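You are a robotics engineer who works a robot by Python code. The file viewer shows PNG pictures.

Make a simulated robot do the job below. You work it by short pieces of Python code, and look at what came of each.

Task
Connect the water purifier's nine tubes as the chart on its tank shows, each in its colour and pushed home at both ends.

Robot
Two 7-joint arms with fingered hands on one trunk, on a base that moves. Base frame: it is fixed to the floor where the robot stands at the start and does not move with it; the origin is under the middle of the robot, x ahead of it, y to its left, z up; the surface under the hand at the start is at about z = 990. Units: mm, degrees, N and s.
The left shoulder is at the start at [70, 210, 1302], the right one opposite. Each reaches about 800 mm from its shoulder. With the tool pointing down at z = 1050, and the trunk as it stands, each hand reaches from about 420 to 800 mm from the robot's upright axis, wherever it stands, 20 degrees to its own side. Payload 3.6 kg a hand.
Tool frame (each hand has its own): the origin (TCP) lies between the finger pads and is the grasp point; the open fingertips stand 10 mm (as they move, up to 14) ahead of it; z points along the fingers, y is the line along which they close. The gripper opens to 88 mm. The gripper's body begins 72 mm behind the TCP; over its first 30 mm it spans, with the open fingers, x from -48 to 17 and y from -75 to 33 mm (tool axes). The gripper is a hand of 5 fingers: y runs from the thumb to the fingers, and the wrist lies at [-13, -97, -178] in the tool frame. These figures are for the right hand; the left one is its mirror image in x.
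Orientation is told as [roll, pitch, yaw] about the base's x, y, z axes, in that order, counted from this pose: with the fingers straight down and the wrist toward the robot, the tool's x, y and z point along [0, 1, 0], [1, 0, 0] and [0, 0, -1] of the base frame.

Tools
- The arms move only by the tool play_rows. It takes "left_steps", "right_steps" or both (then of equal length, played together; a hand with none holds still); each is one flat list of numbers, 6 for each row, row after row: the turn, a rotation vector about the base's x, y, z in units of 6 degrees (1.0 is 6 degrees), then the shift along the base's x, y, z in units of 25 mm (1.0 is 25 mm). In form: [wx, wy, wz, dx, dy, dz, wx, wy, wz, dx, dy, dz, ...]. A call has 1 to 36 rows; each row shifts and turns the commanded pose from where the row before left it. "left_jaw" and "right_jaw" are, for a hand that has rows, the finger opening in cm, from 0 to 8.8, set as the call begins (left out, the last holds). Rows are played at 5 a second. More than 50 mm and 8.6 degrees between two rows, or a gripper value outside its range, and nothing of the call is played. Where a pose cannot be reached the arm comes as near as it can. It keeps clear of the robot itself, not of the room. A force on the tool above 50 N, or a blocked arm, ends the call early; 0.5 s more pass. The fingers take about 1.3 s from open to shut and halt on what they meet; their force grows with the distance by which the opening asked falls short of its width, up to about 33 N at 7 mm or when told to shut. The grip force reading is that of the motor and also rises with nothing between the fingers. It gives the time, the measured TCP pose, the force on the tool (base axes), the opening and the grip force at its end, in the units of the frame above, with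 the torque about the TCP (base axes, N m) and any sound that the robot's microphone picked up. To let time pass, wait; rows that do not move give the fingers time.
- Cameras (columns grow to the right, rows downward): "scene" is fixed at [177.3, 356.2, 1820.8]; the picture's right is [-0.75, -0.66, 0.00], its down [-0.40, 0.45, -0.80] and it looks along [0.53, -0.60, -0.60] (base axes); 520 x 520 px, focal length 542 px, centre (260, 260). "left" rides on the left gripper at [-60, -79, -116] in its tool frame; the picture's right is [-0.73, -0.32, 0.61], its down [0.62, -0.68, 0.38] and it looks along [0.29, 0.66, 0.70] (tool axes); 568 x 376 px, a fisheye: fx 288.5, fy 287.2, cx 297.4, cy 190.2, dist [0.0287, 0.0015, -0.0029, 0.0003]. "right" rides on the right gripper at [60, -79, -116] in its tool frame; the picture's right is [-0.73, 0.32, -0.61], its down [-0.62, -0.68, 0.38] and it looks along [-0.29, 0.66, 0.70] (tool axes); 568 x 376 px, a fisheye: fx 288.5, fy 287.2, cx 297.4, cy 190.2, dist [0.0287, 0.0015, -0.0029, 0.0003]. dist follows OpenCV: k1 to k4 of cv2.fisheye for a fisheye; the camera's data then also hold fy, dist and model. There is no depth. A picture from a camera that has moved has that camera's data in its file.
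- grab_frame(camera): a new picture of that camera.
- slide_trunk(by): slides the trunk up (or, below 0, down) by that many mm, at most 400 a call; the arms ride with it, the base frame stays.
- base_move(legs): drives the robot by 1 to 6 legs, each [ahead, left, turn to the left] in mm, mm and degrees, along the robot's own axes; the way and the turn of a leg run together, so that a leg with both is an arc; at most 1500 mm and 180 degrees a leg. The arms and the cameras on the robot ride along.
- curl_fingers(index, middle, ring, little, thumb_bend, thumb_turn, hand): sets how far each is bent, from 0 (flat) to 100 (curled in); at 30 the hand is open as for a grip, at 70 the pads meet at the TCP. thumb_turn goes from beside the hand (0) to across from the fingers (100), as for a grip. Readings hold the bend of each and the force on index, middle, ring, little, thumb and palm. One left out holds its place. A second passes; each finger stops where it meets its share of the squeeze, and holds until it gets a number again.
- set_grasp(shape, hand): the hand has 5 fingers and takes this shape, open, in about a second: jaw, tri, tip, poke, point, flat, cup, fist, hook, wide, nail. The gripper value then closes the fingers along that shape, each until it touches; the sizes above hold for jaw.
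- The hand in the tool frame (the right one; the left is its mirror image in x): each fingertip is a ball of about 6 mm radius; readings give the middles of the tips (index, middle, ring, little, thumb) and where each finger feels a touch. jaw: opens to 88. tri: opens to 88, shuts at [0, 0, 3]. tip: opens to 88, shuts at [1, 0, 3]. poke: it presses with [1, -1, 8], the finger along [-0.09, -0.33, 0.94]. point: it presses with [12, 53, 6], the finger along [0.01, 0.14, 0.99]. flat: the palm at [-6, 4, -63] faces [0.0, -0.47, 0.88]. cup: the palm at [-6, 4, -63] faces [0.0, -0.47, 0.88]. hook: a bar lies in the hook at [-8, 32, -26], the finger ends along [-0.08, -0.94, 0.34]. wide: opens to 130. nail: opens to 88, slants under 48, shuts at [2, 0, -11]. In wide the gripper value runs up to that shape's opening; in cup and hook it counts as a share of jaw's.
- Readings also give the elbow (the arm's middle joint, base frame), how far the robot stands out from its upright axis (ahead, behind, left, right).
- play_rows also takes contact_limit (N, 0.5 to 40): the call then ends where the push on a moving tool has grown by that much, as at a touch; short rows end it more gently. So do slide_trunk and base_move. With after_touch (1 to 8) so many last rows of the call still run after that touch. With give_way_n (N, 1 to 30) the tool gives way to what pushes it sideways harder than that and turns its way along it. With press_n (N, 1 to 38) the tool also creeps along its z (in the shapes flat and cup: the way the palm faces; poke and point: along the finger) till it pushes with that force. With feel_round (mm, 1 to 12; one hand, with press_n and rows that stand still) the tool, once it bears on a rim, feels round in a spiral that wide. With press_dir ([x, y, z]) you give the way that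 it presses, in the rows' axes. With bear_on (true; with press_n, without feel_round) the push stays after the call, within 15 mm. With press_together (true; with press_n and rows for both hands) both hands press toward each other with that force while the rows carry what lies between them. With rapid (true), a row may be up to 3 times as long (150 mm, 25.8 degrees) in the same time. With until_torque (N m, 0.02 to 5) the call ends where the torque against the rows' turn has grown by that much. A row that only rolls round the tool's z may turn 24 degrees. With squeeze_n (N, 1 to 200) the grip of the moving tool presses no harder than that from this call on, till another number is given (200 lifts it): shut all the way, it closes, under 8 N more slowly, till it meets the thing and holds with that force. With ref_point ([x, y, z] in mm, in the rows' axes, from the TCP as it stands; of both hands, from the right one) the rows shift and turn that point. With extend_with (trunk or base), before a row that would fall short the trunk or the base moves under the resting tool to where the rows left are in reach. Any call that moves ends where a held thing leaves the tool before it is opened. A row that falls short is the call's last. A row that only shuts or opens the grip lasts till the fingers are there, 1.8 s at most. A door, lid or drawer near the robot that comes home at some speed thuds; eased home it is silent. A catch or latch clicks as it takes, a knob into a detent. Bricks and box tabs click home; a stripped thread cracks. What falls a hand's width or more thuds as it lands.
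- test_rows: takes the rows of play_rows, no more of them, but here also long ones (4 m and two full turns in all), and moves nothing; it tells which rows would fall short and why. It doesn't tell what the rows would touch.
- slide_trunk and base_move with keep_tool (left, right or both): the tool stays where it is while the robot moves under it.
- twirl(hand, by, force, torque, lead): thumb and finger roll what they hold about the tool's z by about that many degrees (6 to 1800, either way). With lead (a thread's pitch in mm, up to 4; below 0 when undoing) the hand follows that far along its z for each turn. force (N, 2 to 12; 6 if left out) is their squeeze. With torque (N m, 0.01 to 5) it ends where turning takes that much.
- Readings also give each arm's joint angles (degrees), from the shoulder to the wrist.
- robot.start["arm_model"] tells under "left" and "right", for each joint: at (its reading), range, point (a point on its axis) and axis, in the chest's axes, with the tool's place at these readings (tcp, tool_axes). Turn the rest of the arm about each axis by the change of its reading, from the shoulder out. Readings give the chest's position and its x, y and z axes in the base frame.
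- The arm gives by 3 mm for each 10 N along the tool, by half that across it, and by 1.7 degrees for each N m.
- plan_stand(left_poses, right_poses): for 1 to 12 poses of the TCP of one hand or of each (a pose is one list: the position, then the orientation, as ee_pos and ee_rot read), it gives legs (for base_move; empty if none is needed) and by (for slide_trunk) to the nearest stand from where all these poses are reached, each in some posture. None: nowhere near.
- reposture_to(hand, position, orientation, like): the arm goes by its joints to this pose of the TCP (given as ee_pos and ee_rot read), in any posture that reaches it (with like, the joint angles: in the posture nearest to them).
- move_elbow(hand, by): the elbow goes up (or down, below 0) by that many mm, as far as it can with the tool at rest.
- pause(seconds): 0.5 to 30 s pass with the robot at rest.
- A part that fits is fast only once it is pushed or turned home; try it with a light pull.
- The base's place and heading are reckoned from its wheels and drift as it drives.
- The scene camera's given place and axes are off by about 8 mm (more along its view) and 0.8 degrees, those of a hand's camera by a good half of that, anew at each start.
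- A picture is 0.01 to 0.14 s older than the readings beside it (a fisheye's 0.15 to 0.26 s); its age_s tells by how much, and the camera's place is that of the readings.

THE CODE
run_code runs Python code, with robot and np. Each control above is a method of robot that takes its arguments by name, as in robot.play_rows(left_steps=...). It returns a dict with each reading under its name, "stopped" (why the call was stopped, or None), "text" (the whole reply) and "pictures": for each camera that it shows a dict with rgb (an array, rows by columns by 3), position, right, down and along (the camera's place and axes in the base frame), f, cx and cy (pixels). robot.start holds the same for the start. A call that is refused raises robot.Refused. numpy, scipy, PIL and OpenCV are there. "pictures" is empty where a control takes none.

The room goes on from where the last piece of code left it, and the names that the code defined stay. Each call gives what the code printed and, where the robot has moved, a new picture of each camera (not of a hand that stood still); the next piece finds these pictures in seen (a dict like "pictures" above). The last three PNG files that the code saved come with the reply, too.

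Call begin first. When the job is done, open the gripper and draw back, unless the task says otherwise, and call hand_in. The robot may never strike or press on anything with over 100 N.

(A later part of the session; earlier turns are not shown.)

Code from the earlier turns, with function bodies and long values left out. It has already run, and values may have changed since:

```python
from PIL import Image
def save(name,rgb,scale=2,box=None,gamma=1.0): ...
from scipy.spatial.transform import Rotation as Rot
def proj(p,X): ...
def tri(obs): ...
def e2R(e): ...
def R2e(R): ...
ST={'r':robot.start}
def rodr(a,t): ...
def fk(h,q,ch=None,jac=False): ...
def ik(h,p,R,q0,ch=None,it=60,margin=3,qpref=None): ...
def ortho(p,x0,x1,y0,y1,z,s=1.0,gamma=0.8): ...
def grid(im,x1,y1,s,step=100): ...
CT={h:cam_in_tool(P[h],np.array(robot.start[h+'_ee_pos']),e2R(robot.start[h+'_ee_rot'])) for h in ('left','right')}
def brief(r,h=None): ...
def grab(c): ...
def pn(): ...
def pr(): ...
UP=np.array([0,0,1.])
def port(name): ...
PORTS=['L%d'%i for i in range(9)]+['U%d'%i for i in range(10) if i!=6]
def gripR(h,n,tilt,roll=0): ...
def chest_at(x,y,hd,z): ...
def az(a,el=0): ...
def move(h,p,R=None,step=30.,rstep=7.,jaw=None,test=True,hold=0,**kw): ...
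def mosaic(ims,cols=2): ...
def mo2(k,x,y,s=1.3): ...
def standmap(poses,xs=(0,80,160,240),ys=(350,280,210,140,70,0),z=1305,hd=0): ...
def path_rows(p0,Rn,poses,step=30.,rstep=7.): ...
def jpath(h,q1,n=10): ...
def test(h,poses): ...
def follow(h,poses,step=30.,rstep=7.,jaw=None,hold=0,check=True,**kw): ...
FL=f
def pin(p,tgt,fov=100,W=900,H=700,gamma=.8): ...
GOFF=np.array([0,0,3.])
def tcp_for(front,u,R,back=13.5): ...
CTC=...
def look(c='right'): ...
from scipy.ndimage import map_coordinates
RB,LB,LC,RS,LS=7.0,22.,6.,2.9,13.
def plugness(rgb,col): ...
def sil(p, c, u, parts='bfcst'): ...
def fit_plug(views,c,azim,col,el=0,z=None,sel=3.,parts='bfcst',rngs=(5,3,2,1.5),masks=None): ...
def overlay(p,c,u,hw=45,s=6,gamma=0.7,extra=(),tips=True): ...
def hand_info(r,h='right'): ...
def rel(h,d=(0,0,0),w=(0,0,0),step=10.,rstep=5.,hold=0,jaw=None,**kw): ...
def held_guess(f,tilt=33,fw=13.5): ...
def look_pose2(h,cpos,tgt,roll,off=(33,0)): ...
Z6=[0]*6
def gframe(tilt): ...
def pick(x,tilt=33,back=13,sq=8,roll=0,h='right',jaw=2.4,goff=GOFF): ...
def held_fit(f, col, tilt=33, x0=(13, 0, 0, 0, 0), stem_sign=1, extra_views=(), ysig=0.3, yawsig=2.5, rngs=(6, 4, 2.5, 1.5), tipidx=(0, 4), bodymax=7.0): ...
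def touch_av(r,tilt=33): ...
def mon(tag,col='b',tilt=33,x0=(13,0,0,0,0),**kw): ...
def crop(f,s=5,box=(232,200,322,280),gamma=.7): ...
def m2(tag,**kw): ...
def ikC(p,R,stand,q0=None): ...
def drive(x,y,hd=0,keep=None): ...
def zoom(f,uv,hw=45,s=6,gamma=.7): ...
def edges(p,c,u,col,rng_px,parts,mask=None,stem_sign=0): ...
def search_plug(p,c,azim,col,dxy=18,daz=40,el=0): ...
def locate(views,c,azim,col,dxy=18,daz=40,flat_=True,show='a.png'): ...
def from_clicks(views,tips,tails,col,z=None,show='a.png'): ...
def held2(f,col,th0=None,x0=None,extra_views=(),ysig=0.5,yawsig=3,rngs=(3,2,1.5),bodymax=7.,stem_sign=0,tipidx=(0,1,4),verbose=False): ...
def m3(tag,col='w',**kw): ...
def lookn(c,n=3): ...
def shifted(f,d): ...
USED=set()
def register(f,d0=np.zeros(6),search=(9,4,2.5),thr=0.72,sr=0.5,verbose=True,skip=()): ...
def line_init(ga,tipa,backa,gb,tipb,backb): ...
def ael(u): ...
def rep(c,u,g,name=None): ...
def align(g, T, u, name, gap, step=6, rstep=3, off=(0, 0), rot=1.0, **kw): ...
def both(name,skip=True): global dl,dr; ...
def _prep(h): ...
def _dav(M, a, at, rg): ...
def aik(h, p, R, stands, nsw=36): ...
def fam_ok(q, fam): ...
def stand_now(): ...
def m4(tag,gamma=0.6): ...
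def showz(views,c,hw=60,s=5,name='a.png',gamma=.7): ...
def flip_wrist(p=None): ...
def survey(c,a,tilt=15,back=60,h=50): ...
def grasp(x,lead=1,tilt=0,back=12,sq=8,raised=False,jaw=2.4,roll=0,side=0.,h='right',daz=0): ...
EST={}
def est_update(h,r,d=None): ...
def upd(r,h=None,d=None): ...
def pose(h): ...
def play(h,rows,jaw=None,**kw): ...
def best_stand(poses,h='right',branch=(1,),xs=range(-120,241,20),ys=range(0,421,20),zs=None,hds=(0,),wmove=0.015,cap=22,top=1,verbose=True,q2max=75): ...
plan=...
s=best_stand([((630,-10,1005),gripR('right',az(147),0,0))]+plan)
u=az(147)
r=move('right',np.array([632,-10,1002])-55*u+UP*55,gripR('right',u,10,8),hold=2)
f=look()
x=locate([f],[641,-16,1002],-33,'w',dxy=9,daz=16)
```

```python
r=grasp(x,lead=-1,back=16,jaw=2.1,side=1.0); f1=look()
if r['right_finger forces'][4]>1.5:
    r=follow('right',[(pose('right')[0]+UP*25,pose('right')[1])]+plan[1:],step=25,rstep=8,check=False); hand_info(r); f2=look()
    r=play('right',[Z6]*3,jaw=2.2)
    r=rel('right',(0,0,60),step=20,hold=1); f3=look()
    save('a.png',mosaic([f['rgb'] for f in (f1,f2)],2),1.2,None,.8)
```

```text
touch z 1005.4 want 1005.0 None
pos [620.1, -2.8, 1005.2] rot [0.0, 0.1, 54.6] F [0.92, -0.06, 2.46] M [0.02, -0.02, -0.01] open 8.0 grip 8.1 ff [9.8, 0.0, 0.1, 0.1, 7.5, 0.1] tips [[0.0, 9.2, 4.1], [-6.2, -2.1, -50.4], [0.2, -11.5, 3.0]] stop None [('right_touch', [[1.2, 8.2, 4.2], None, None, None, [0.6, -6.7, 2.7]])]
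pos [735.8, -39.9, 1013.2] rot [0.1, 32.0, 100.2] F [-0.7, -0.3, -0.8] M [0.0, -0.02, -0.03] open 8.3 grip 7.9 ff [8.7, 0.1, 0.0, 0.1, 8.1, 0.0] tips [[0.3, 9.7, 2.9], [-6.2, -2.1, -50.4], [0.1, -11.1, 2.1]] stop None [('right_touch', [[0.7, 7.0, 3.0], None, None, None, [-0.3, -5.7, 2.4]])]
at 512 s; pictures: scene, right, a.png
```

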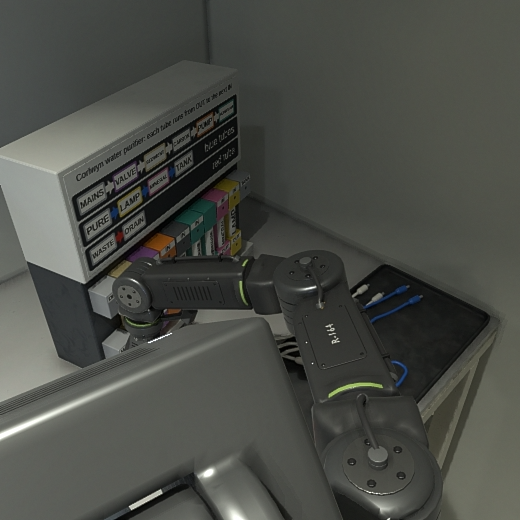

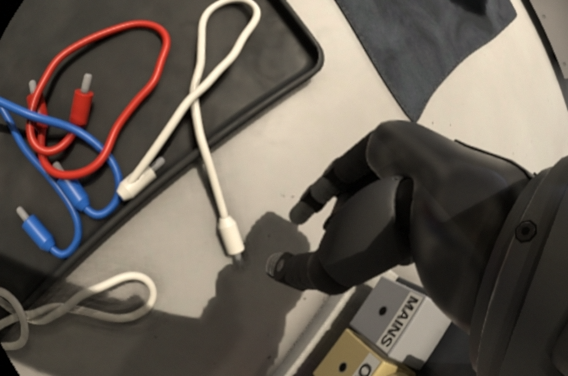

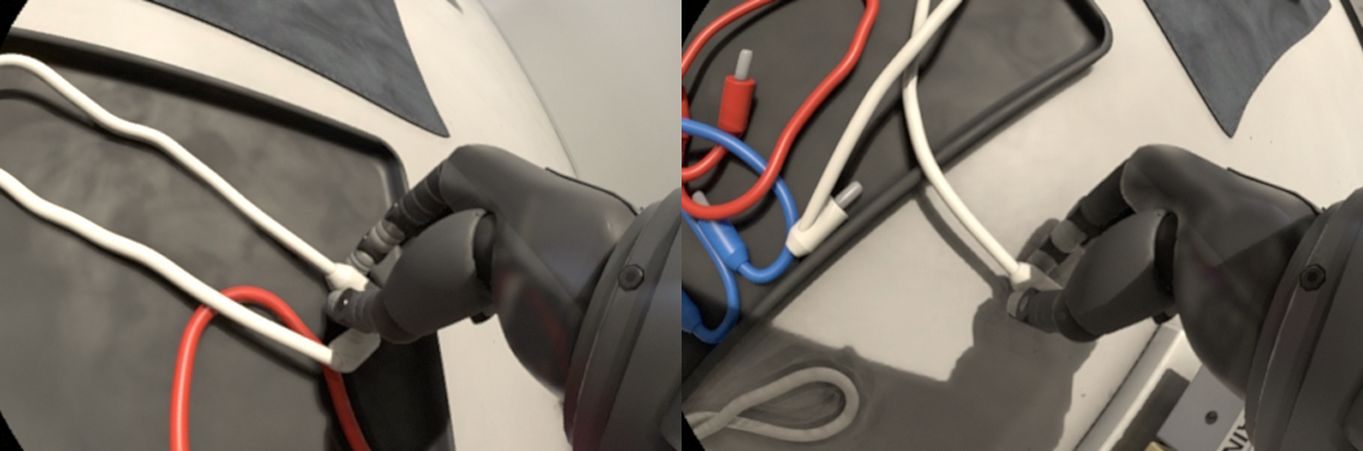

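```python
def arm_margin(h,poses,st,branch,q2max=78):
    tot=np.full(len(st),99.); qq=[]
    for p,R in poses:
        q,M,el=aik(h,p,R,st,36); M=M[:,:,list(branch)].copy(); q=q[:,:,list(branch)]
        bad=(el[...,1]<-540)|(el[...,2]<1150)
        if h=='left': bad|=(el[...,0]>480)&(el[...,1]>530)&(el[...,2]<1350)
        M[bad]=-50; M[(q[...,2]>-20)|(q[...,1]<(12 if h=='right' else -15))|(q[...,1]>q2max)]=-50
        Mf=M.reshape(len(st),-1); j=Mf.argmax(1); tot=np.minimum(tot,Mf.max(1)); qq.append(q.reshape(len(st),-1,7)[np.arange(len(st)),j])
    return tot,qq
def best_stand2(rp,lp=(),branch=(1,),xs=range(-60,261,40),ys=range(-40,441,40),hds=(0,-15,-30),zs=None,wmove=0.01,cap=22,top=1):
    s0=stand_now(); zs=zs or (s0[3],)
    st=np.array([(x,y,hd,z) for x in xs for y in ys for z in zs for hd in hds]+[s0],float)
    tr,qr=arm_margin('right',rp,st,branch); tot=tr; tl=tr*0; ql=[]
    if len(lp): tl,ql=arm_margin('left',lp,st,(0,1)); tot=np.minimum(tr,tl+5)
    sc=np.minimum(tot,cap)-wmove*np.linalg.norm((st-s0)*[1,1,5,1],axis=1)+0.02*tot; o=np.argsort(-sc)[:top]
    for j in o: print('stand',st[j].round(),'margin R',round(tr[j]),'L',round(tl[j]),'(now',round(tot[-1]),')',[a[j].round().astype(int).tolist() for a in qr+ql])
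    ST['qq']=[a[o[0]] for a in qr]; ST['ql']=[a[o[0]] for a in ql]
    return st[o[0]]
def obs_pose(name,left=200,back=140,up=55,roll=65,off=28):
    return look_pose2('left',port(name)-back*pn()-left*pr()+UP*up,port(name)-20*pn(),roll,(off,0))
rp=[((735,-45,1000),gripR('right',az(3),35,0)),(port('L0')-12*pn(),gripR('right',pn(),35,8))]
for roll in (0,30,60):
    lp=obs_pose('L0',roll=roll); print(roll,lp[0]); s=best_stand2(rp,[lp])
```

```text
0 [ 790.    106.35 1056.82]
stand [ 260.  440.  -30. 1388.] margin R 22 L 29 (now 3 ) [[64, 32, -96, 76, 17, -59, 146], [80, 19, -110, 58, 48, -42, 130], [38, 13, -70, 77, -46, -52, 130]]
30 [ 799.26  103.18 1093.69]
stand [ 140.  400.  -15. 1388.] margin R 24 L 18 (now 3 ) [[66, 30, -97, 61, 24, -57, 148], [68, 13, -72, 28, 36, -44, 107], [62, -5, -92, 38, 123, 28, -39]]
60 [ 793.96   86.97 1127.81]
stand [ 140.  400.  -15. 1388.] margin R 24 L 19 (now 3 ) [[66, 30, -97, 61, 24, -57, 148], [68, 13, -72, 28, 36, -44, 107], [66, -4, -93, 43, 123, 25, -68]]
at 512 s; pictures: none, as the robot has not moved
```

```python
r=follow('right',[((690,-60,1150),gripR('right',az(130),10,25)),((640,-60,1150),gripR('right',az(40),25,15))])
drive(140,400,-15)
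lp=obs_pose('L0',left=225,roll=45)
q,ep,er,pts=ik('left',*lp,[64,0,-90,45,123,25,-55]); print(q,ep,pts[3])
ps=jpath('left',q,8); print(np.array([a for a,b in ps]))
r=move('right',(685,-55,1052),gripR('right',az(15),25,12),hold=2); f=look(); brief(r)
g,dr,_=register(f)
showz([f],(735,-40,997),60,7)
```

```text
base [156.1, 404.2, -14.4] None
[ 51.34   0.39 -68.15  53.15 112.24  18.68 -70.95] 2.6812987050722663e-13 [ 508.1   507.77 1207.95]
[[ 625.49  373.11 1430.66]
 [ 681.06  329.97 1413.9 ]
 [ 730.43  287.38 1384.14]
 [ 770.42  246.33 1342.43]
 [ 798.15  207.75 1290.96]
 [ 811.34  172.4  1233.01]
 [ 808.71  140.93 1172.64]
 [ 790.17  113.75 1114.31]]
left pos [565.6, 412.9, 1435.2] rot [-17.3, -33.2, -78.7] F [-0.6, 0.1, 0.1] open 18.8 grip 0.1 q [90.9, 71.1, -65.6, 121.4, 138.6, -46.3, -18.7] elbow [465.2, 833.1, 1408.2]
right pos [683.7, -53.6, 1051.8] rot [25.0, 12.1, -75.0] F [0.3, 0.4, -0.4] open 19.4 grip 0.1 q [75.9, 50.0, -100.0, 82.0, 48.3, -53.9, 122.9] elbow [319.2, -79.2, 1337.8]
stopped None base [156.1, 404.2, -14.4] out [649.0, 267.0, 563.0, 496.0] chest [155.5, 405.8, 1393.6]
register: too few 0
at 521 s; pictures: scene, right, left, a.png
```

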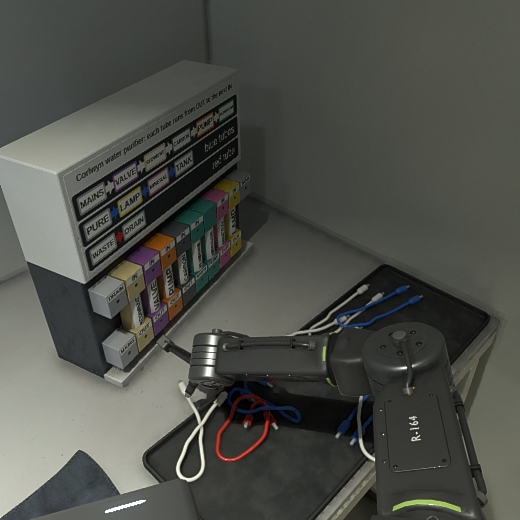

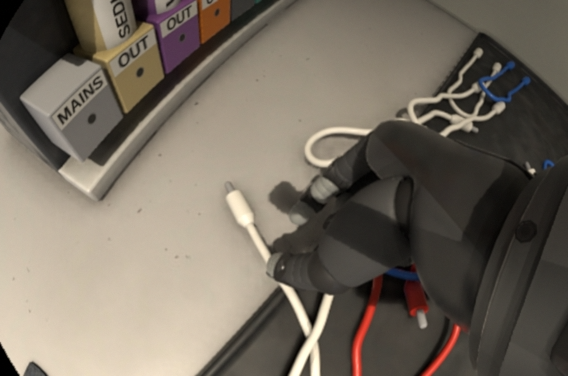

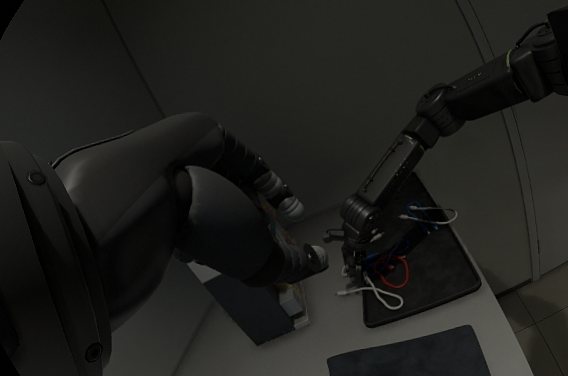

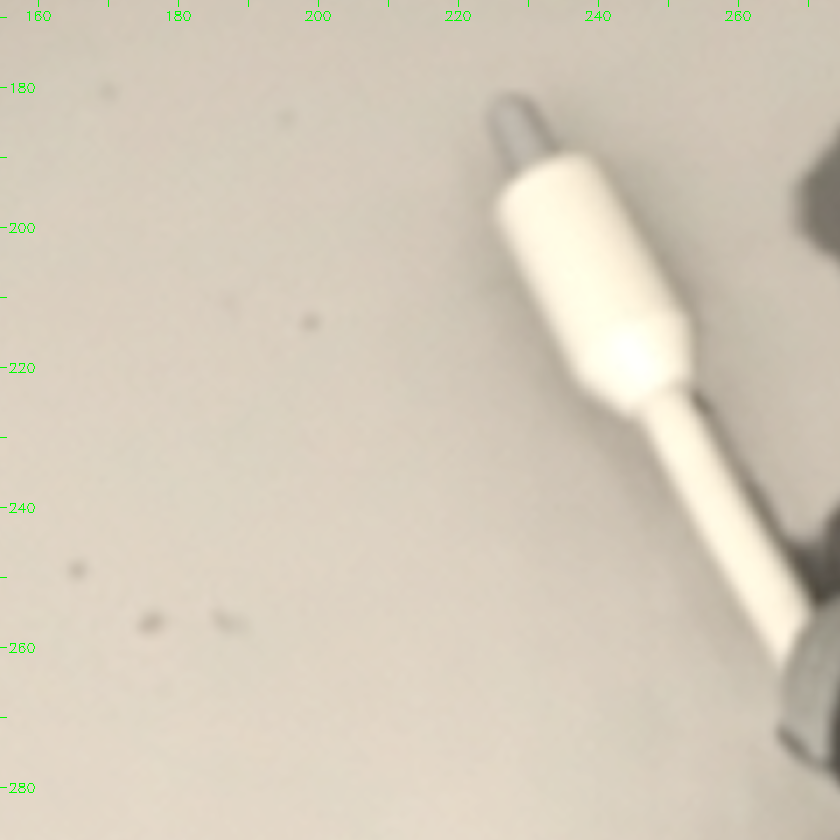

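```python
WF=dict(R=np.eye(3),t=np.zeros(3))
def w_of(p): return WF['R']@np.array(p,float)+WF['t']
def pose(h):
    r=ST['r']; return w_of(EST[h][0]), WF['R']@e2R(r[h+'_ee_rot'])
def chest():
    r=ST['r']; return w_of(r['chest position']),WF['R']@np.array(r['chest axes'],float).T
def wyaw(): return np.degrees(np.arctan2(WF['R'][1,0],WF['R'][0,0]))
def stand_now():
    b=ST['r']['robot x, y, heading']; p=w_of([b[0],b[1],0]); return np.array([p[0],p[1],b[2]+wyaw(),ST['r']['chest position'][2]])
def flat(rows): return [float(x) for r in rows for x in np.r_[WF['R'].T@np.array(r[:3],float),WF['R'].T@np.array(r[3:],float)]]
def play(h,rows,jaw=None,**kw):
    r=None
    for i in range(0,len(rows),36):
        k={h+'_steps':flat(rows[i:i+36])}
        if jaw is not None: k[h+'_jaw']=jaw
        r=robot.play_rows(**k,**kw)
        exact=not r['stopped'] and not any(a in kw for a in ('press_n','give_way_n','ref_point','extend_with'))
        upd(r,h,WF['R'].T@np.sum(rows[i:i+36],0)[3:]*25 if exact else None)
        if 'heard' in r: print('HEARD',r['heard'])
        if r['stopped']:
            if 'by as much as was asked' not in r['stopped']: print('STOPPED:',r['stopped'])
            break
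    return r
def repost(h,p,R,like=None):
    kw={} if like is None else {'like':[float(x) for x in like]}
    return upd(robot.reposture_to(hand=h,position=[float(x) for x in WF['R'].T@(np.array(p)-WF['t'])],orientation=[float(x) for x in R2e(WF['R'].T@R)],**kw))
def drive(x,y,hd=None,keep=None):
    b=stand_now(); hd=b[2] if hd is None else hd; dh=hd-b[2]
    d=rodr(UP,-np.radians(b[2]+dh/2))@np.array([x-b[0],y-b[1],0])
    if abs(dh)>1e-3: d*=np.radians(dh/2)/np.sin(np.radians(dh/2))
    kw={'keep_tool':keep} if keep else {}
    r=upd(robot.base_move(legs=[[float(d[0]),float(d[1]),float(dh)]],**kw))
    print('base',stand_now().round(1),r['stopped']); return r
def coarse(f,rng_=24,names=None):
    g=np.log(f['rgb'].astype(np.float32).mean(2)+12); names=names or [n for n in PORTS if n not in USED]
    off=np.array([(a,b,0) for a in np.arange(-rng_,rng_+.1,1.2) for b in np.arange(-rng_,rng_+.1,1.2)]); sc=np.zeros(len(off))
    ang=np.arange(10)*2*np.pi/10; ring=np.array([np.cos(a)*pr()+np.sin(a)*UP for a in ang])
    S_=lambda X:(lambda uv:map_coordinates(g,[uv[:,1],uv[:,0]],order=1,mode='nearest'))(proj(f,(X[None]-off[:,None]).reshape(-1,3))).reshape(len(off),-1)
    for n in names:
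        v=port(n)-f['position']; uv=proj(f,port(n))[0]
        if v@pn()/np.linalg.norm(v)<0.25 or np.linalg.norm(v)>480 or not(0<uv[0]<568 and 0<uv[1]<376): continue
        i=S_(port(n)+1.2*ring[::2]); o=S_(np.r_[port(n)+5.5*ring,port(n)+8.5*ring])
        sc+=np.clip(np.sort(o,1)[:,2]-i.mean(1)-0.7*o.std(1),0,0.3)
    j=sc.argmax(); return np.r_[off[j],0,0,0],sc[j]
def reloc(f,verbose=True,rng_=24):
    d0,sc=coarse(f,rng_); g,d,obs=register(f,d0,search=(5,3,2.5),verbose=verbose)
    if len(obs)>=3:
        dR=rodr(UP,np.radians(d[5]*(0.8 if len(obs)>=5 else 0.3))); c=np.array(f['position']); dt=np.array([d[0],d[1],0])
        WF['R']=dR@WF['R']; WF['t']=dR@(WF['t']-c)+c+dt
    return g,d,obs
g,d,obs=reloc(f); print(WF,stand_now())
f=look(); g,d,obs=register(f,search=(4,2.5))
x=from_clicks([f],[(227,182)],[(249.5,224)],'w',z=997.5)
```

```text
reg right [ 4.99  7.42 -0.22 -0.05 -0.02  0.37] {'L0': 0.03, 'L1': 0.1, 'L2': 0.05, 'L3': 0.02}
{'R': array([[ 1., -0.,  0.],
       [ 0.,  1.,  0.],
       [ 0.,  0.,  1.]]), 't': array([4.99, 6.11, 0.  ])} [ 160.31  410.61  -14.29 1393.6 ]
reg right [-0.03  0.   -0.17 -0.05 -0.01  0.26] {'L0': 0.03, 'L1': 0.1, 'L2': 0.06, 'L3': 0.01}
len 38.6 plug [748.3 -61.3 997.4 -23.5  -0. ] [47] 0.68
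at 521 s; pictures: a.png
```

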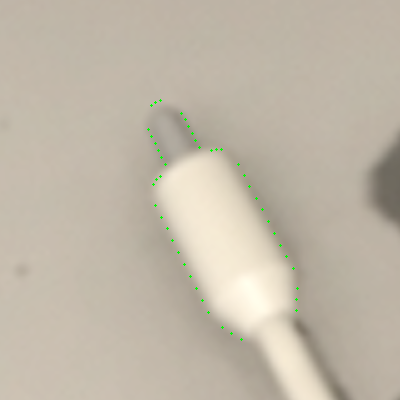

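```python
f1=f
r=move('right',(705,-120,1075),gripR('right',az(15),25,35),hold=2); f2=look()
x,n,e=fit_plug([f1,f2],x[:3],x[3],'w',sel=25,rngs=(6,4,2.5,1.5)); print(x,n,e)
Image.fromarray(mosaic([overlay(f,x[:3],az(x[3],x[4]),hw=40,s=5) for f in (f1,f2)])).save('a.png')
u=az(x[3]); Rg=gripR('right',u,35,0); pg=tcp_for(x[:3],u,Rg,14)
Ri=gripR('right',pn(),35,5)
print(test('right',[(pg+UP*25,Rg),(pg,Rg),(pg+UP*30,Rg),(port('L0')-40*pn(),Ri),(port('L0')-12*pn(),Ri)]))
```

```text
[747.38 -62.16 995.55 -28.78 -14.19] [41, 42] 0.5078099820938199
True
at 524 s; pictures: scene, right, a.png
```

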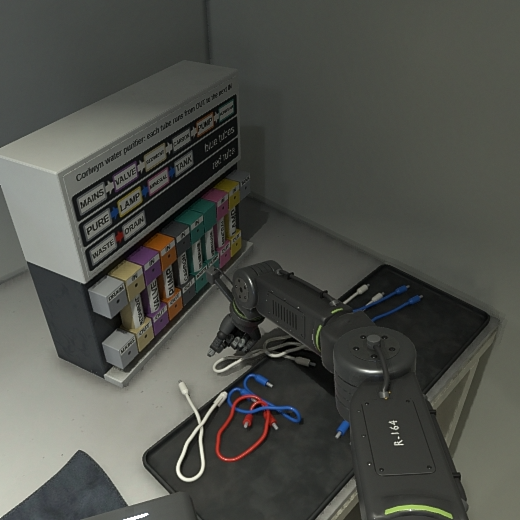

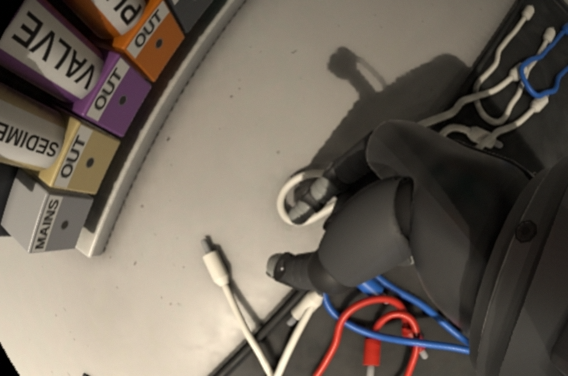

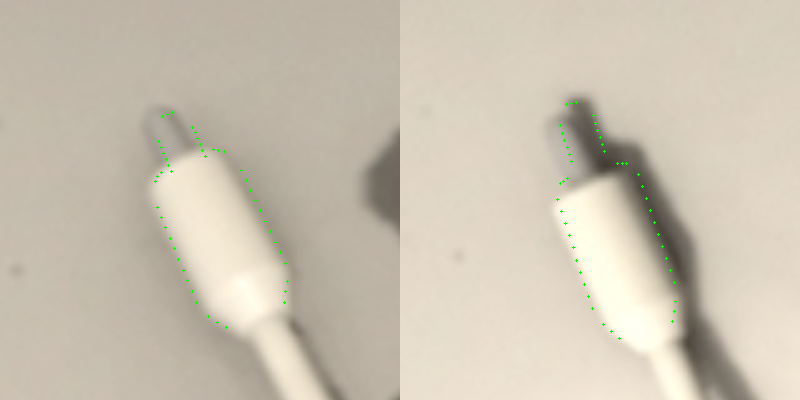

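```python
def unov(f,c,u,X,Y,hw=40,s=5):
    uv0=proj(f,c-5*u)[0]; return (int(uv0[0]-hw)+(X+.5)/s-.5,int(uv0[1]-hw)+(Y+.5)/s-.5)
u=az(x[3],x[4])
tp=[(227,182),unov(f2,x[:3],u,557-400,120)]; tl=[(249.5,224),unov(f2,x[:3],u,665-400,342)]
T,e1=tri(list(zip([f1,f2],tp))); B,e2=tri(list(zip([f1,f2],tl))); print(T,B,e1,e2,np.linalg.norm(T-B),ael((T-B)/np.linalg.norm(T-B)))
x=from_clicks([f1,f2],tp,tl,'w')
```

```text
[758.35 -66.11 998.46] [ 721.8   -50.28 1002.57] [array([0.6, 0.3]), array([-0.6, -0.2])] [array([0.8, 0.4]), array([-0.8, -0.3])] 40.04171849785054 (np.float64(-23.417634059767845), np.float64(-5.893576077297316))
len 40.0 plug [747.3 -60.4 999.1 -23.8  -2.1] [47, 47] 0.46
at 524 s; pictures: a.png
```

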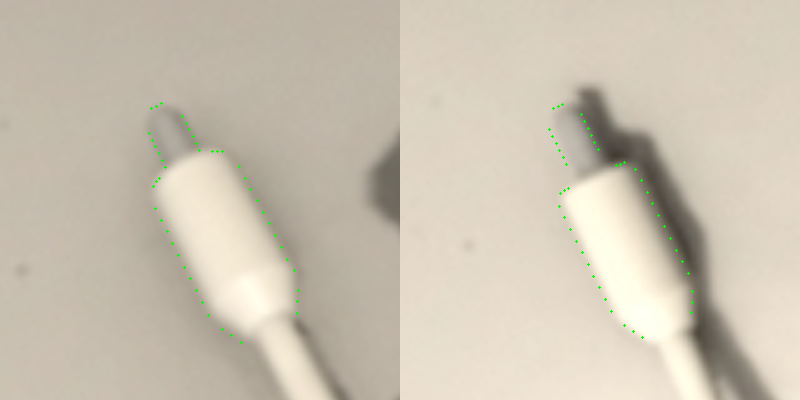

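```python
lp=obs_pose('L0',left=225,roll=45)
q,ep,er,pts=ik('left',*lp,[64,0,-90,45,123,25,-55])
r=follow('left',jpath('left',q,8),hold=2); brief(r,'left')
fl=lookn('left',4); d0,sc=coarse(fl); gl,dl,obs=register(fl,d0,search=(6,3,2.5))
TILT=35; BACK=14
Ri=gripR('right',pn(),TILT,5); pre=tcp_for(port('L0')-(12+LS)*pn(),pn(),Ri,BACK)
r=grasp(x,lead=1,tilt=TILT,back=BACK,sq=8); fb=look()
p0,Rg=pose('right')
r=follow('right',[(p0+UP*25,Rg),(pre-25*pn(),Ri),(pre,Ri)],step=25,rstep=8,check=False,hold=1); hand_info(r)
fl=lookn('left',2); fr=look('right')
gl=shifted(fl,dl)
Image.fromarray(mosaic([zoom(fb,(270,240),40,6,.8),zoom(fr,(265,240),40,6,0.8),zoom(gl,proj(gl,port('L0')-15*pn())[0],30,8,.8)],3)).save('a.png')
```

```text
STOPPED: stopped in row 13 (left hand): the arm was blocked (forearm on something outside); the commanded pose is now the measured one
left pos [748.3, 260.7, 1363.6] rot [-10.6, -54.0, -67.6] F [-0.2, -0.3, -0.5] open 18.8 grip 0.1 q [73.1, 39.7, -65.7, 91.7, 127.9, -18.0, -42.8] elbow [554.3, 700.7, 1324.5]
stopped stopped in row 13 (left hand): the arm was blocked (forearm on something outside); the commanded pose is now the measured one base [156.1, 404.2, -14.4] out [685.0, 267.0, 461.0, 480.0] chest [155.0, 405.1, 1388.9]
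register: too few 0
touch z 1004.8 want 1001.5 None
pos [727.9, -62.4, 1009.4] rot [35.2, -0.1, -114.1] F [0.65, -0.45, 5.9] M [-0.01, 0.0, -0.02] open 0.0 grip 5.3 ff [7.5, 0.0, 0.0, 0.0, 6.1, 0.1] tips [[4.1, -0.8, 1.5], [-6.1, -2.0, -49.6], [0.7, -6.8, 2.2]] stop None [('right_touch', [[1.3, 1.0, 5.4], None, None, None, [-1.7, -6.5, 6.1]])]
pos [792.9, -31.4, 1059.5] rot [34.9, 5.0, -77.3] F [0.6, -0.3, 0.0] M [0.02, -0.01, -0.01] open 0.0 grip 8.5 ff [0.0, 0.1, 0.0, 0.1, 0.0, 0.0] tips [[3.2, -3.2, 0.7], [-6.1, -2.0, -49.6], [-4.0, -3.0, -0.9]] stop None []
at 537 s; pictures: scene, right, left, a.png
```

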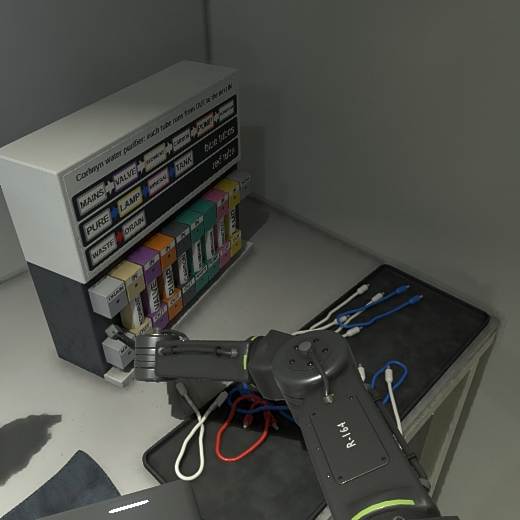

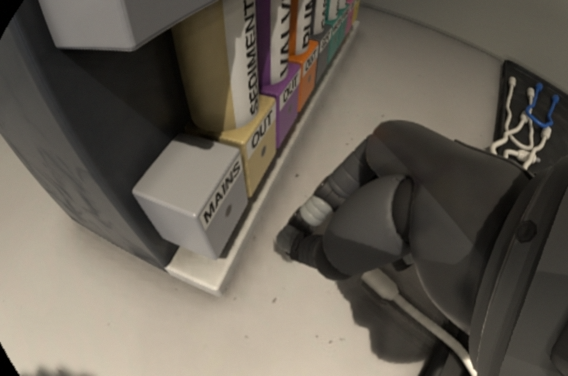

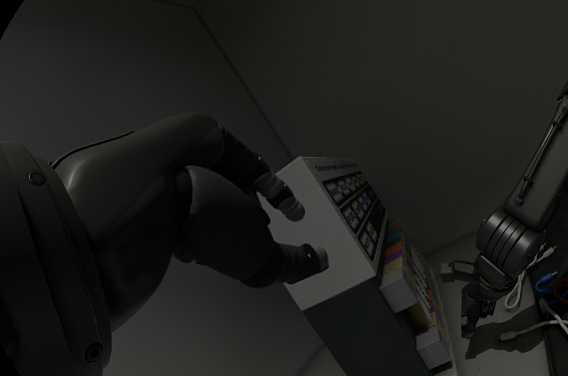

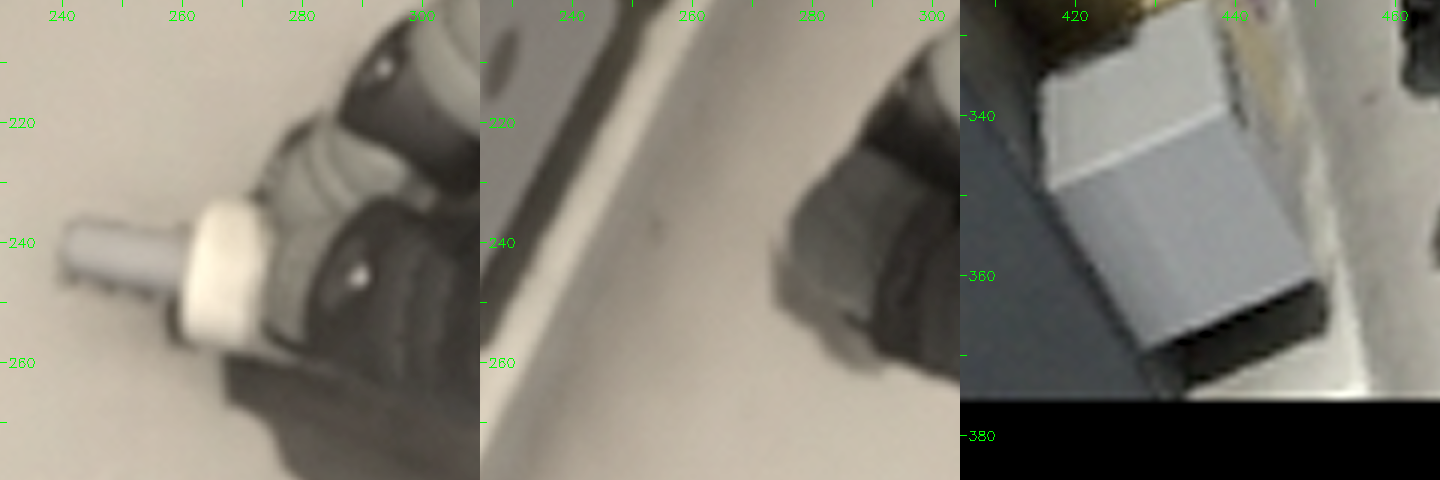

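```python
class Halt(Exception): pass
def play(h,rows,jaw=None,**kw):
    r=None
    for i in range(0,len(rows),36):
        k={h+'_steps':flat(rows[i:i+36])}
        if jaw is not None: k[h+'_jaw']=jaw
        r=robot.play_rows(**k,**kw)
        exact=not r['stopped'] and not any(a in kw for a in ('press_n','give_way_n','ref_point','extend_with'))
        upd(r,h,WF['R'].T@np.sum(rows[i:i+36],0)[3:]*25 if exact else None)
        if 'heard' in r: print('HEARD',r['heard'])
        if r['stopped']:
            if 'by as much as was asked' not in r['stopped'] and 'feel_round' not in kw: hand_info(r,h); raise Halt(r['stopped'])
            break
    return r
r=rel('left',(-25,0,35),step=8); brief(r,'left')
r=upd(robot.move_elbow(hand='left',by=70)); brief(r,'left')
r=play('right',[Z6]*3,jaw=2.4)
r=move('right',(700,-70,1130),gripR('right',az(25),30,15))
r=drive(60,300,0)
r=move('right',(600,-120,1250),gripR('right',az(125),55,20),hold=2); f=look()
Image.fromarray(np.hstack([pin(FL,[650,700,1150],60,600,500),pin(f,[650,700,1150],60,600,500)])).save('a.png'); brief(r)
```

```text
left pos [723.9, 261.7, 1398.3] rot [-10.7, -54.2, -67.5] F [-0.3, -0.3, 0.8] open 18.8 grip 0.1 q [81.8, 43.5, -73.4, 98.5, 124.3, -12.6, -31.6] elbow [552.1, 717.5, 1365.7]
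stopped None base [156.1, 404.2, -14.4] out [739.0, 267.0, 474.0, 414.0] chest [157.8, 405.1, 1391.1]
left pos [724.0, 261.2, 1398.6] rot [-10.8, -54.2, -67.4] F [-0.6, 0.1, 0.2] open 18.8 grip 0.0 q [88.3, 44.5, -82.8, 98.6, 150.2, -8.7, -53.8] elbow [553.6, 720.2, 1391.1]
stopped None base [156.1, 404.2, -14.4] out [739.0, 267.0, 473.0, 413.0] chest [157.8, 404.2, 1394.7]
base [  55.9  305.1   -0.5 1395.2] None
TEST: right hand would fall short: row 9, 10, 11, 12 (row 9: joint 6 at its end (1 is at the shoulder); short by 4.0 mm and 2.0 degrees; no clear posture reaches the last pose from here; it does with the base 0.0 mm ahead and -200.0 to the left; it does with the tool turned by [3.0, -19.0, -23.0] degrees about the base axes; with extend_with the robot looks for a place from which the rows are in reach)
right fingertips at the last pose, as now bent (base frame): [[606.0, -116.0, 1241.0], [618.0, -156.0, 1266.0], [621.0, -169.0, 1259.0], [625.0, -179.0, 1256.0], [579.0, -135.0, 1253.0]]
Traceback (most recent call last):
  File "code91", line 21, in <module>
    r=move('right',(600,-120,1250),gripR('right',az(125),55,20),hold=2); f=look()
  File "code11", line 21, in move
    if not test_ok(t): print('TEST:',t['text']); raise RuntimeError('not reachable')
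                                                 ^^^^^^^^^^^^^^^^^^^^^^^^^^^^^^^^^^^
RuntimeError: not reachable
at 546 s; pictures: scene, right, left
```

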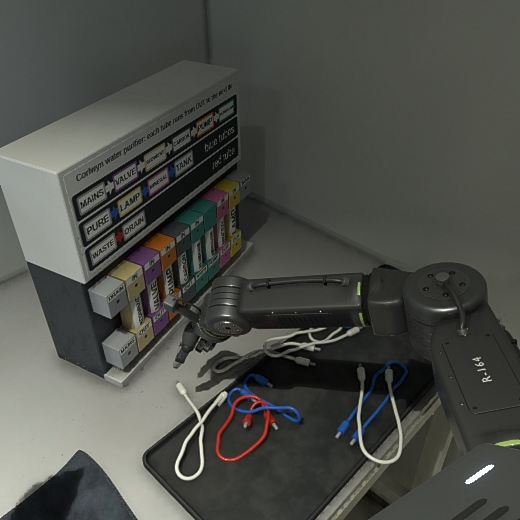

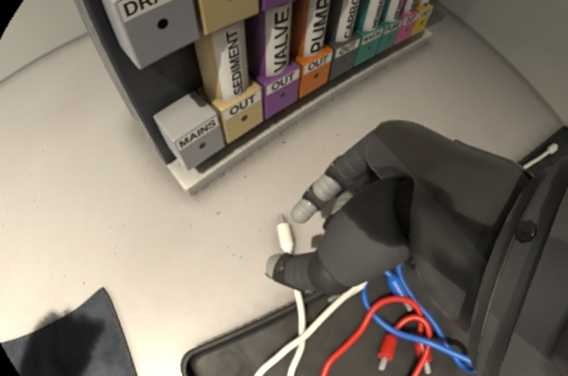

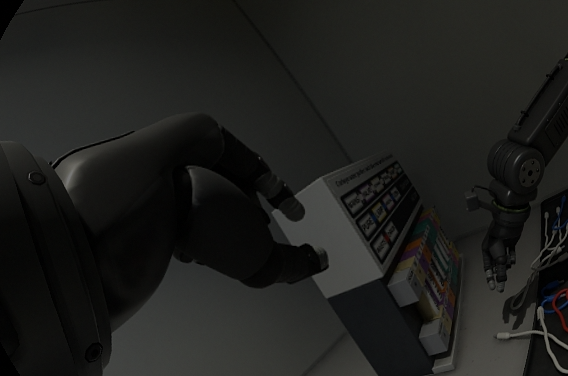

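```python
QLPARK=np.array([91.3,70.3,-64.6,120.4,138.4,-47.4,-17.7])
r=follow('left',jpath('left',QLPARK,6)); brief(r,'left')
r=drive(60,170,0)
r=move('right',(660,-60,1200),gripR('right',az(130),30,-10),hold=2); f=look()
Image.fromarray(np.hstack([pin(FL,[700,650,1150],60,600,500),pin(f,[700,650,1150],60,600,500)])).save('a.png'); brief(r,'right'); FM=f
```

```text
left pos [451.0, 405.6, 1443.0] rot [-17.3, -33.6, -64.7] F [-0.1, 0.2, -0.6] open 18.8 grip 0.0 q [97.2, 71.0, -69.9, 119.9, 141.6, -47.1, -19.3] elbow [247.5, 783.7, 1413.4]
stopped None base [51.5, 298.9, -0.6] out [671.0, 267.0, 562.0, 516.0] chest [55.7, 294.4, 1387.7]
base [  59.   170.3    0.5 1387.5] None
right pos [655.2, -67.8, 1200.1] rot [30.1, -10.0, 39.7] F [-0.2, 0.9, 0.3] open 23.5 grip 0.0 q [75.6, 52.2, -76.1, 68.6, 130.2, -60.2, -30.8] elbow [331.2, -273.6, 1338.0]
stopped None base [54.3, 164.1, 0.4] out [658.0, 267.0, 561.0, 503.0] chest [60.4, 160.8, 1384.9]
at 555 s; pictures: scene, right, left, a.png
```

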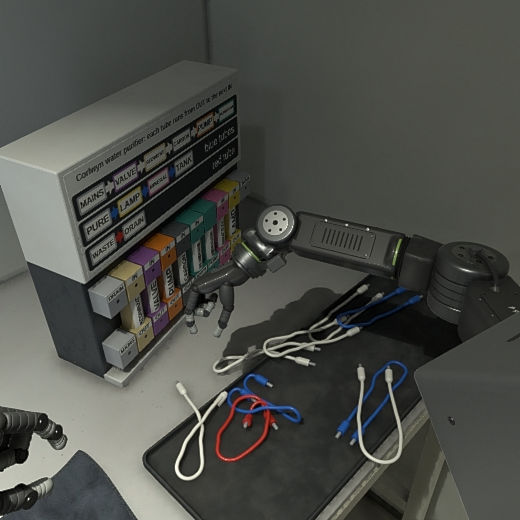

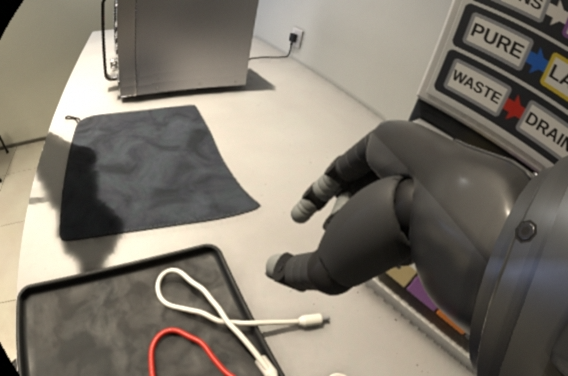

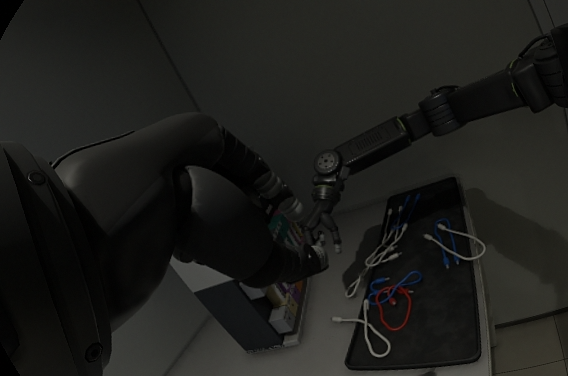

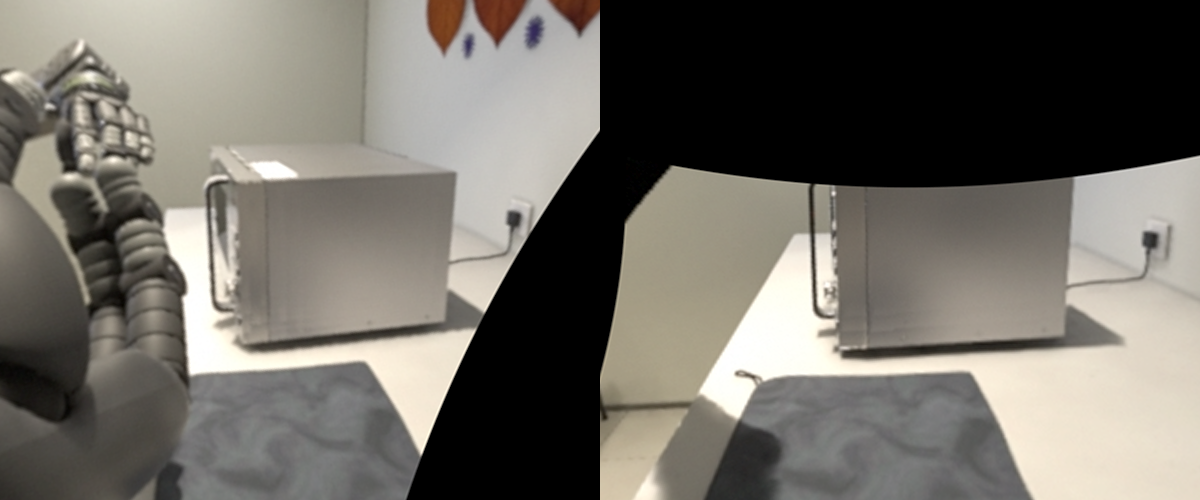

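```python
def pinray(p,tgt,fov,W,H,X,Y):
    o=np.array(p['position']); a=np.array(tgt,float)-o; a/=np.linalg.norm(a); r_=np.cross(a,UP); r_/=np.linalg.norm(r_); d=np.cross(a,r_); k=np.tan(np.radians(fov/2))/(W/2)
    v=a+(X-W/2)*k*r_+(Y-H/2)*k*d; return o,v
for nm,g,pts in (('before',FL,[(243,345),(445,322)]),('after',FM,[(839-600,348),(1063-600,336)])):
    for X,Y in pts:
        o,v=pinray(g,[700,650,1150],60,600,500,X,Y); print(nm,(o+v*(1003-o[2])/v[2]).round())
for X,Y in [(236,183),(456,173),(208,180)]:
    o,v=pinray(FL,[700,650,1150],60,600,500,X,Y); print('top',(o+v*(615-o[1])/v[1]).round())
```

```text
before [ 597.  620. 1003.]
before [ 963.  627. 1003.]
after [ 602.  628. 1003.]
after [ 967.  626. 1003.]
top [ 595.  615. 1271.]
top [ 953.  615. 1274.]
top [ 554.  615. 1277.]
at 555 s; pictures: none, as the robot has not moved
```

```python
def boxdist(P_,lo,hi): P_=np.atleast_2d(P_); return np.linalg.norm(np.maximum(np.maximum(lo-P_,P_-hi),0),axis=1)
MW=(np.array([555,615,990.]),np.array([965,1150,1280.]))
def arm_pts(h,q=None,ch=None):
    q=ST['r'][h+'_joint angles'] if q is None else q; p,R,pts=fk(h,q,ch); t=np.linspace(0,1,7)[:,None]
    return np.vstack([pts[1]+t*(pts[3]-pts[1]),pts[3]+t*(pts[5]-pts[3]),pts[5]+t*(p-pts[5])])
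def mw_clear(stand=None,q=None): return boxdist(arm_pts('left',q,None if stand is None else chest_at(*stand)),*MW).min()
r=move('right',(600,-200,1170),gripR('right',az(40),25,15))
drive(-30,400,-15)
lp=obs_pose('L0',left=225,roll=45)
q,ep,er,pts=ik('left',*lp,[50,-5,-60,50,110,20,-70],chest_at(140,400,-15,1388)); print(q,ep,pts[3],mw_clear((140,400,-15,1388),q))
r=follow('left',jpath('left',q,8),hold=1); brief(r,'left'); print(mw_clear((140,400,-15,1388)))
```

```text
base [ -31.7  396.6  -14.8 1389.5] None
[ 49.66  -0.69 -60.17  50.35 104.02  13.47 -69.03] 6.137049377255489e-13 [ 488.51  496.42 1200.89] 135.94835474386093
left pos [618.1, 106.4, 1113.2] rot [11.2, -52.0, -54.9] F [-0.9, 0.3, -0.4] open 18.8 grip 0.1 q [50.9, 1.5, -64.4, 52.6, 109.4, 15.8, -69.9] elbow [324.7, 496.5, 1207.6]
stopped None base [-35.9, 390.6, -14.9] out [723.0, 267.0, 273.0, 569.0] chest [-30.7, 389.4, 1390.6]
124.68739592320016
at 567 s; pictures: scene, right, left
```

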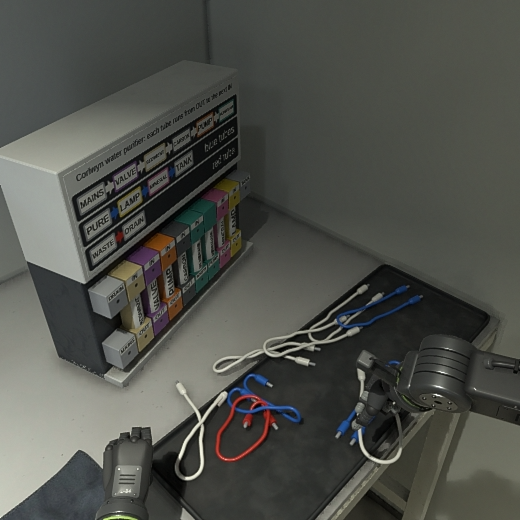

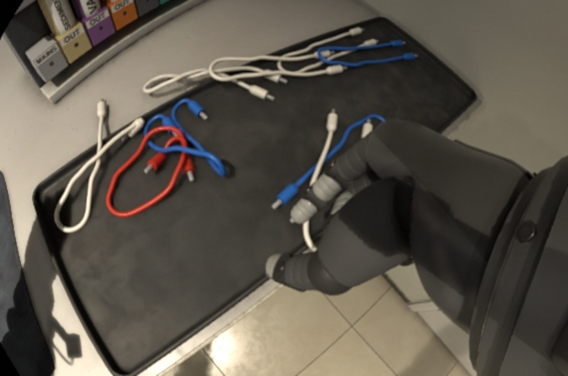

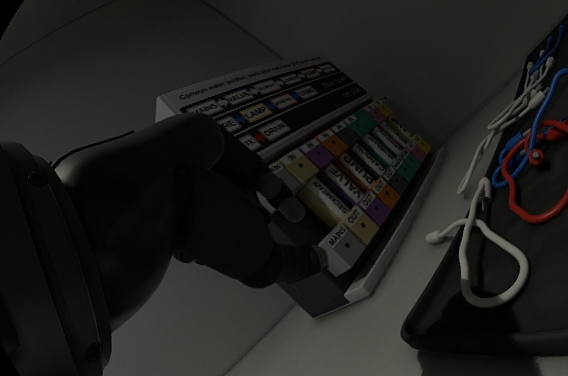

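```python
drive(140,400,-15); print(mw_clear())
r=move('right',(690,-60,1055),gripR('right',az(15),25,12),hold=2); f=look(); g,d,obs=reloc(f); f1=look()
fl=lookn('left',4); d0,sc=coarse(fl); gl,dl,obs=register(fl,d0,search=(6,3,2.5))
Image.fromarray(mosaic([zoom(f1,proj(f1,(740,-58,998))[0],45,6),zoom(gl,proj(gl,(740,-58,998))[0],45,6,.9)])).save('a.png')
```

```text
base [ 137.4  401.   -15.4 1389.8] None
126.8869638399446
reg right [ 1.98 -2.75 -0.06 -0.04 -0.01  0.29] {'L0': 0.03, 'L1': 0.09, 'L2': 0.08, 'L3': 0.03}
reg left [-0.13 44.2  -3.68  0.37  0.07 -0.11] {'U0': 0.07, 'U1': 0.06, 'U2': 0.09, 'U3': 0.06}
at 571 s; pictures: scene, right, left, a.png
```

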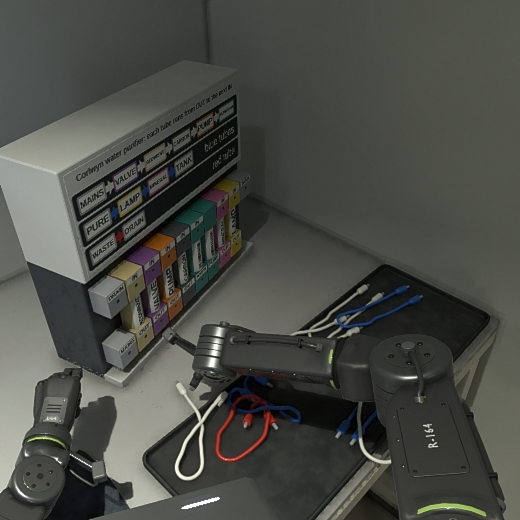

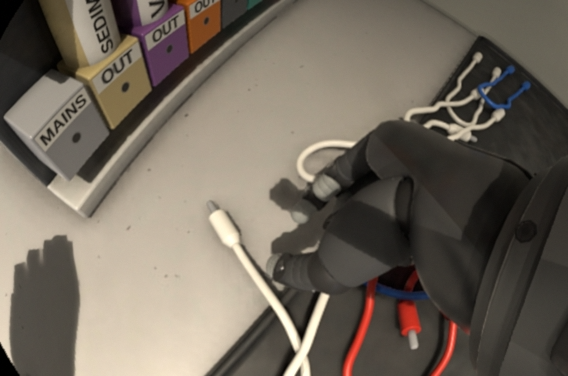

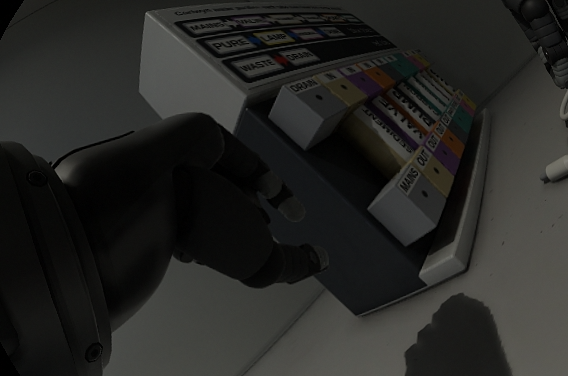

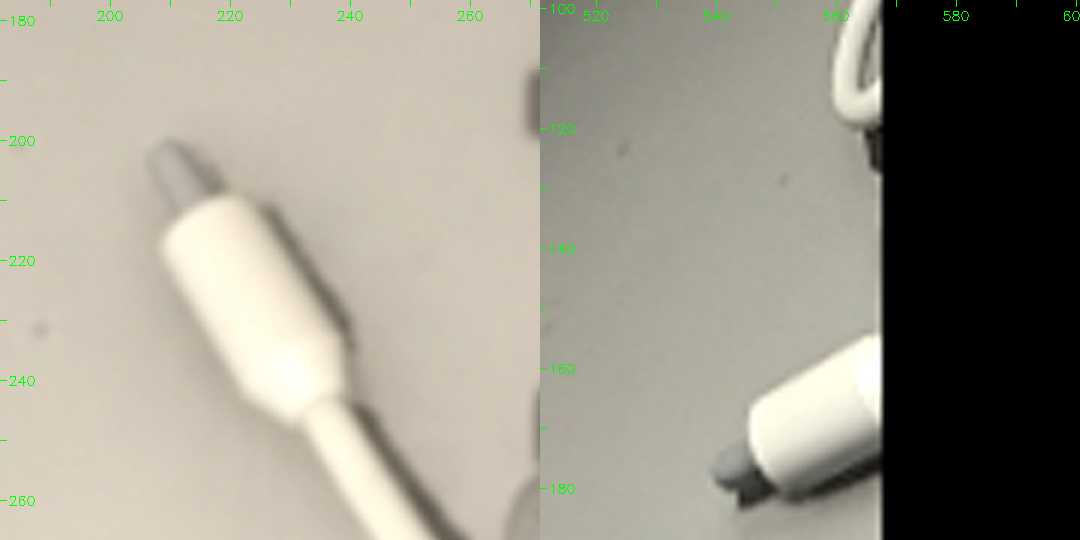

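```python
Rl=e2R([37.4,-42.2,-76.3])
CTC['left']=(np.array([-60,-79,-116.])+Rl.T@np.array([4.5,2.2,-4.5]),Rl.T@Rot.from_rotvec(np.radians([0.06,-0.08,0.35])).as_matrix()@Rl@CT['left'][1])
fl=lookn('left',4); gl,dl,obs=register(fl,search=(5,3,2.5))
T,e1=tri([(f1,(209,201)),(gl,(541,177))]); print(T,e1)
x=from_clicks([f1],[(209,201)],[(235.5,245)],'w',z=998.)
```

```text
reg left [-0.25 -0.17 -1.02  0.08 -0.01  0.09] {'L0': 0.1, 'L1': 0.11, 'L2': 0.09, 'L3': 0.09, 'L4': 0.36, 'U0': 0.02, 'U1': 0.12, 'U2': 0.06, 'U3': 0.11, 'U4': 0.27}
[763.4  -62.26 994.46] [array([0.2, 0.1]), array([-0.2,  0.1])]
len 39.8 plug [750.4 -57.7 997.9 -21.   -0.1] [44] 0.49
at 571 s; pictures: a.png
```

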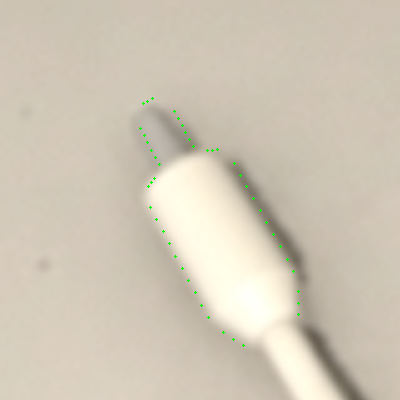

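```python
def grasp(x,lead=1,tilt=0,back=12,sq=8,raised=False,jaw=2.4,roll=0,side=0.,h='right',daz=0,tol=2.5):
    u=az(x[3]+daz,x[4] if raised else 0); Rg=gripR(h,lead*u,tilt,roll); pg=np.array(x[:3])-back*u-Rg@GOFF+side*np.cross(UP,u)
    if not test(h,[(pg+UP*25,Rg),(pg,Rg)]): raise RuntimeError('pick not reachable')
    r=follow(h,[(pg+UP*30,Rg),(pg+UP*13,Rg)],hold=1,jaw=jaw,check=False)
    if raised:
        r=move(h,pg-UP*0.7,Rg,step=2,contact_limit=2.5,test=False)
        r=play(h,[Z6]*7,jaw=0,squeeze_n=sq)
    else:
        r=rel(h,(0,0,-19),step=1.5,contact_limit=2.5); print('touch z',r[h+'_ee_pos'][2],'want',round(pg[2],1),r.get(h+'_touch'))
        if r[h+'_ee_pos'][2]>pg[2]+tol+0.8: raise Halt('touched too high')
        r=play(h,[Z6]*6,jaw=0,squeeze_n=sq,press_n=2.5,press_dir=[0,0,-1])
    hand_info(r,h)
    if r[h+'_opening']<4.5 or r[h+'_finger forces'][4]<1.5: raise Halt('poor grip')
    return r
x=np.array([751.3,-58.5,996.7,-21,0])
TILT=22; BACK=14
Ri=gripR('right',pn(),TILT,3); pre=tcp_for(port('L0')-(12+LS)*pn(),pn(),Ri,BACK)
assert test('right',[(pre,Ri),(pre+25*pn(),Ri)])
r=grasp(x,lead=1,tilt=TILT,back=BACK,sq=8); fb=look()
p0,Rg=pose('right')
r=follow('right',[(p0+UP*25,Rg),(pre-25*pn(),Ri),(pre,Ri)],step=25,rstep=8,check=False,hold=1); hand_info(r)
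fl=lookn('left',2); fr=look('right')
gl=shifted(fl,dl)
Image.fromarray(mosaic([zoom(fb,(270,235),40,6,.8),zoom(fr,(260,230),40,6,0.8),zoom(gl,proj(gl,port('L0')-15*pn())[0],30,8,.8)],3)).save('a.png')
```

```text
TEST: right hand would fall short: row 4 (row 4: the arm is stretched; short by 7.0 mm and 0.0 degrees; the last pose is in reach with the trunk moved by -50.0 mm; with extend_with the robot looks for a place from which the rows are in reach)
Traceback (most recent call last):
  File "code97", line 19, in <module>
    assert test('right',[(pre,Ri),(pre+25*pn(),Ri)])
           ~~~~^^^^^^^^^^^^^^^^^^^^^^^^^^^^^^^^^^^^^
AssertionError
at 571 s; pictures: scene
```

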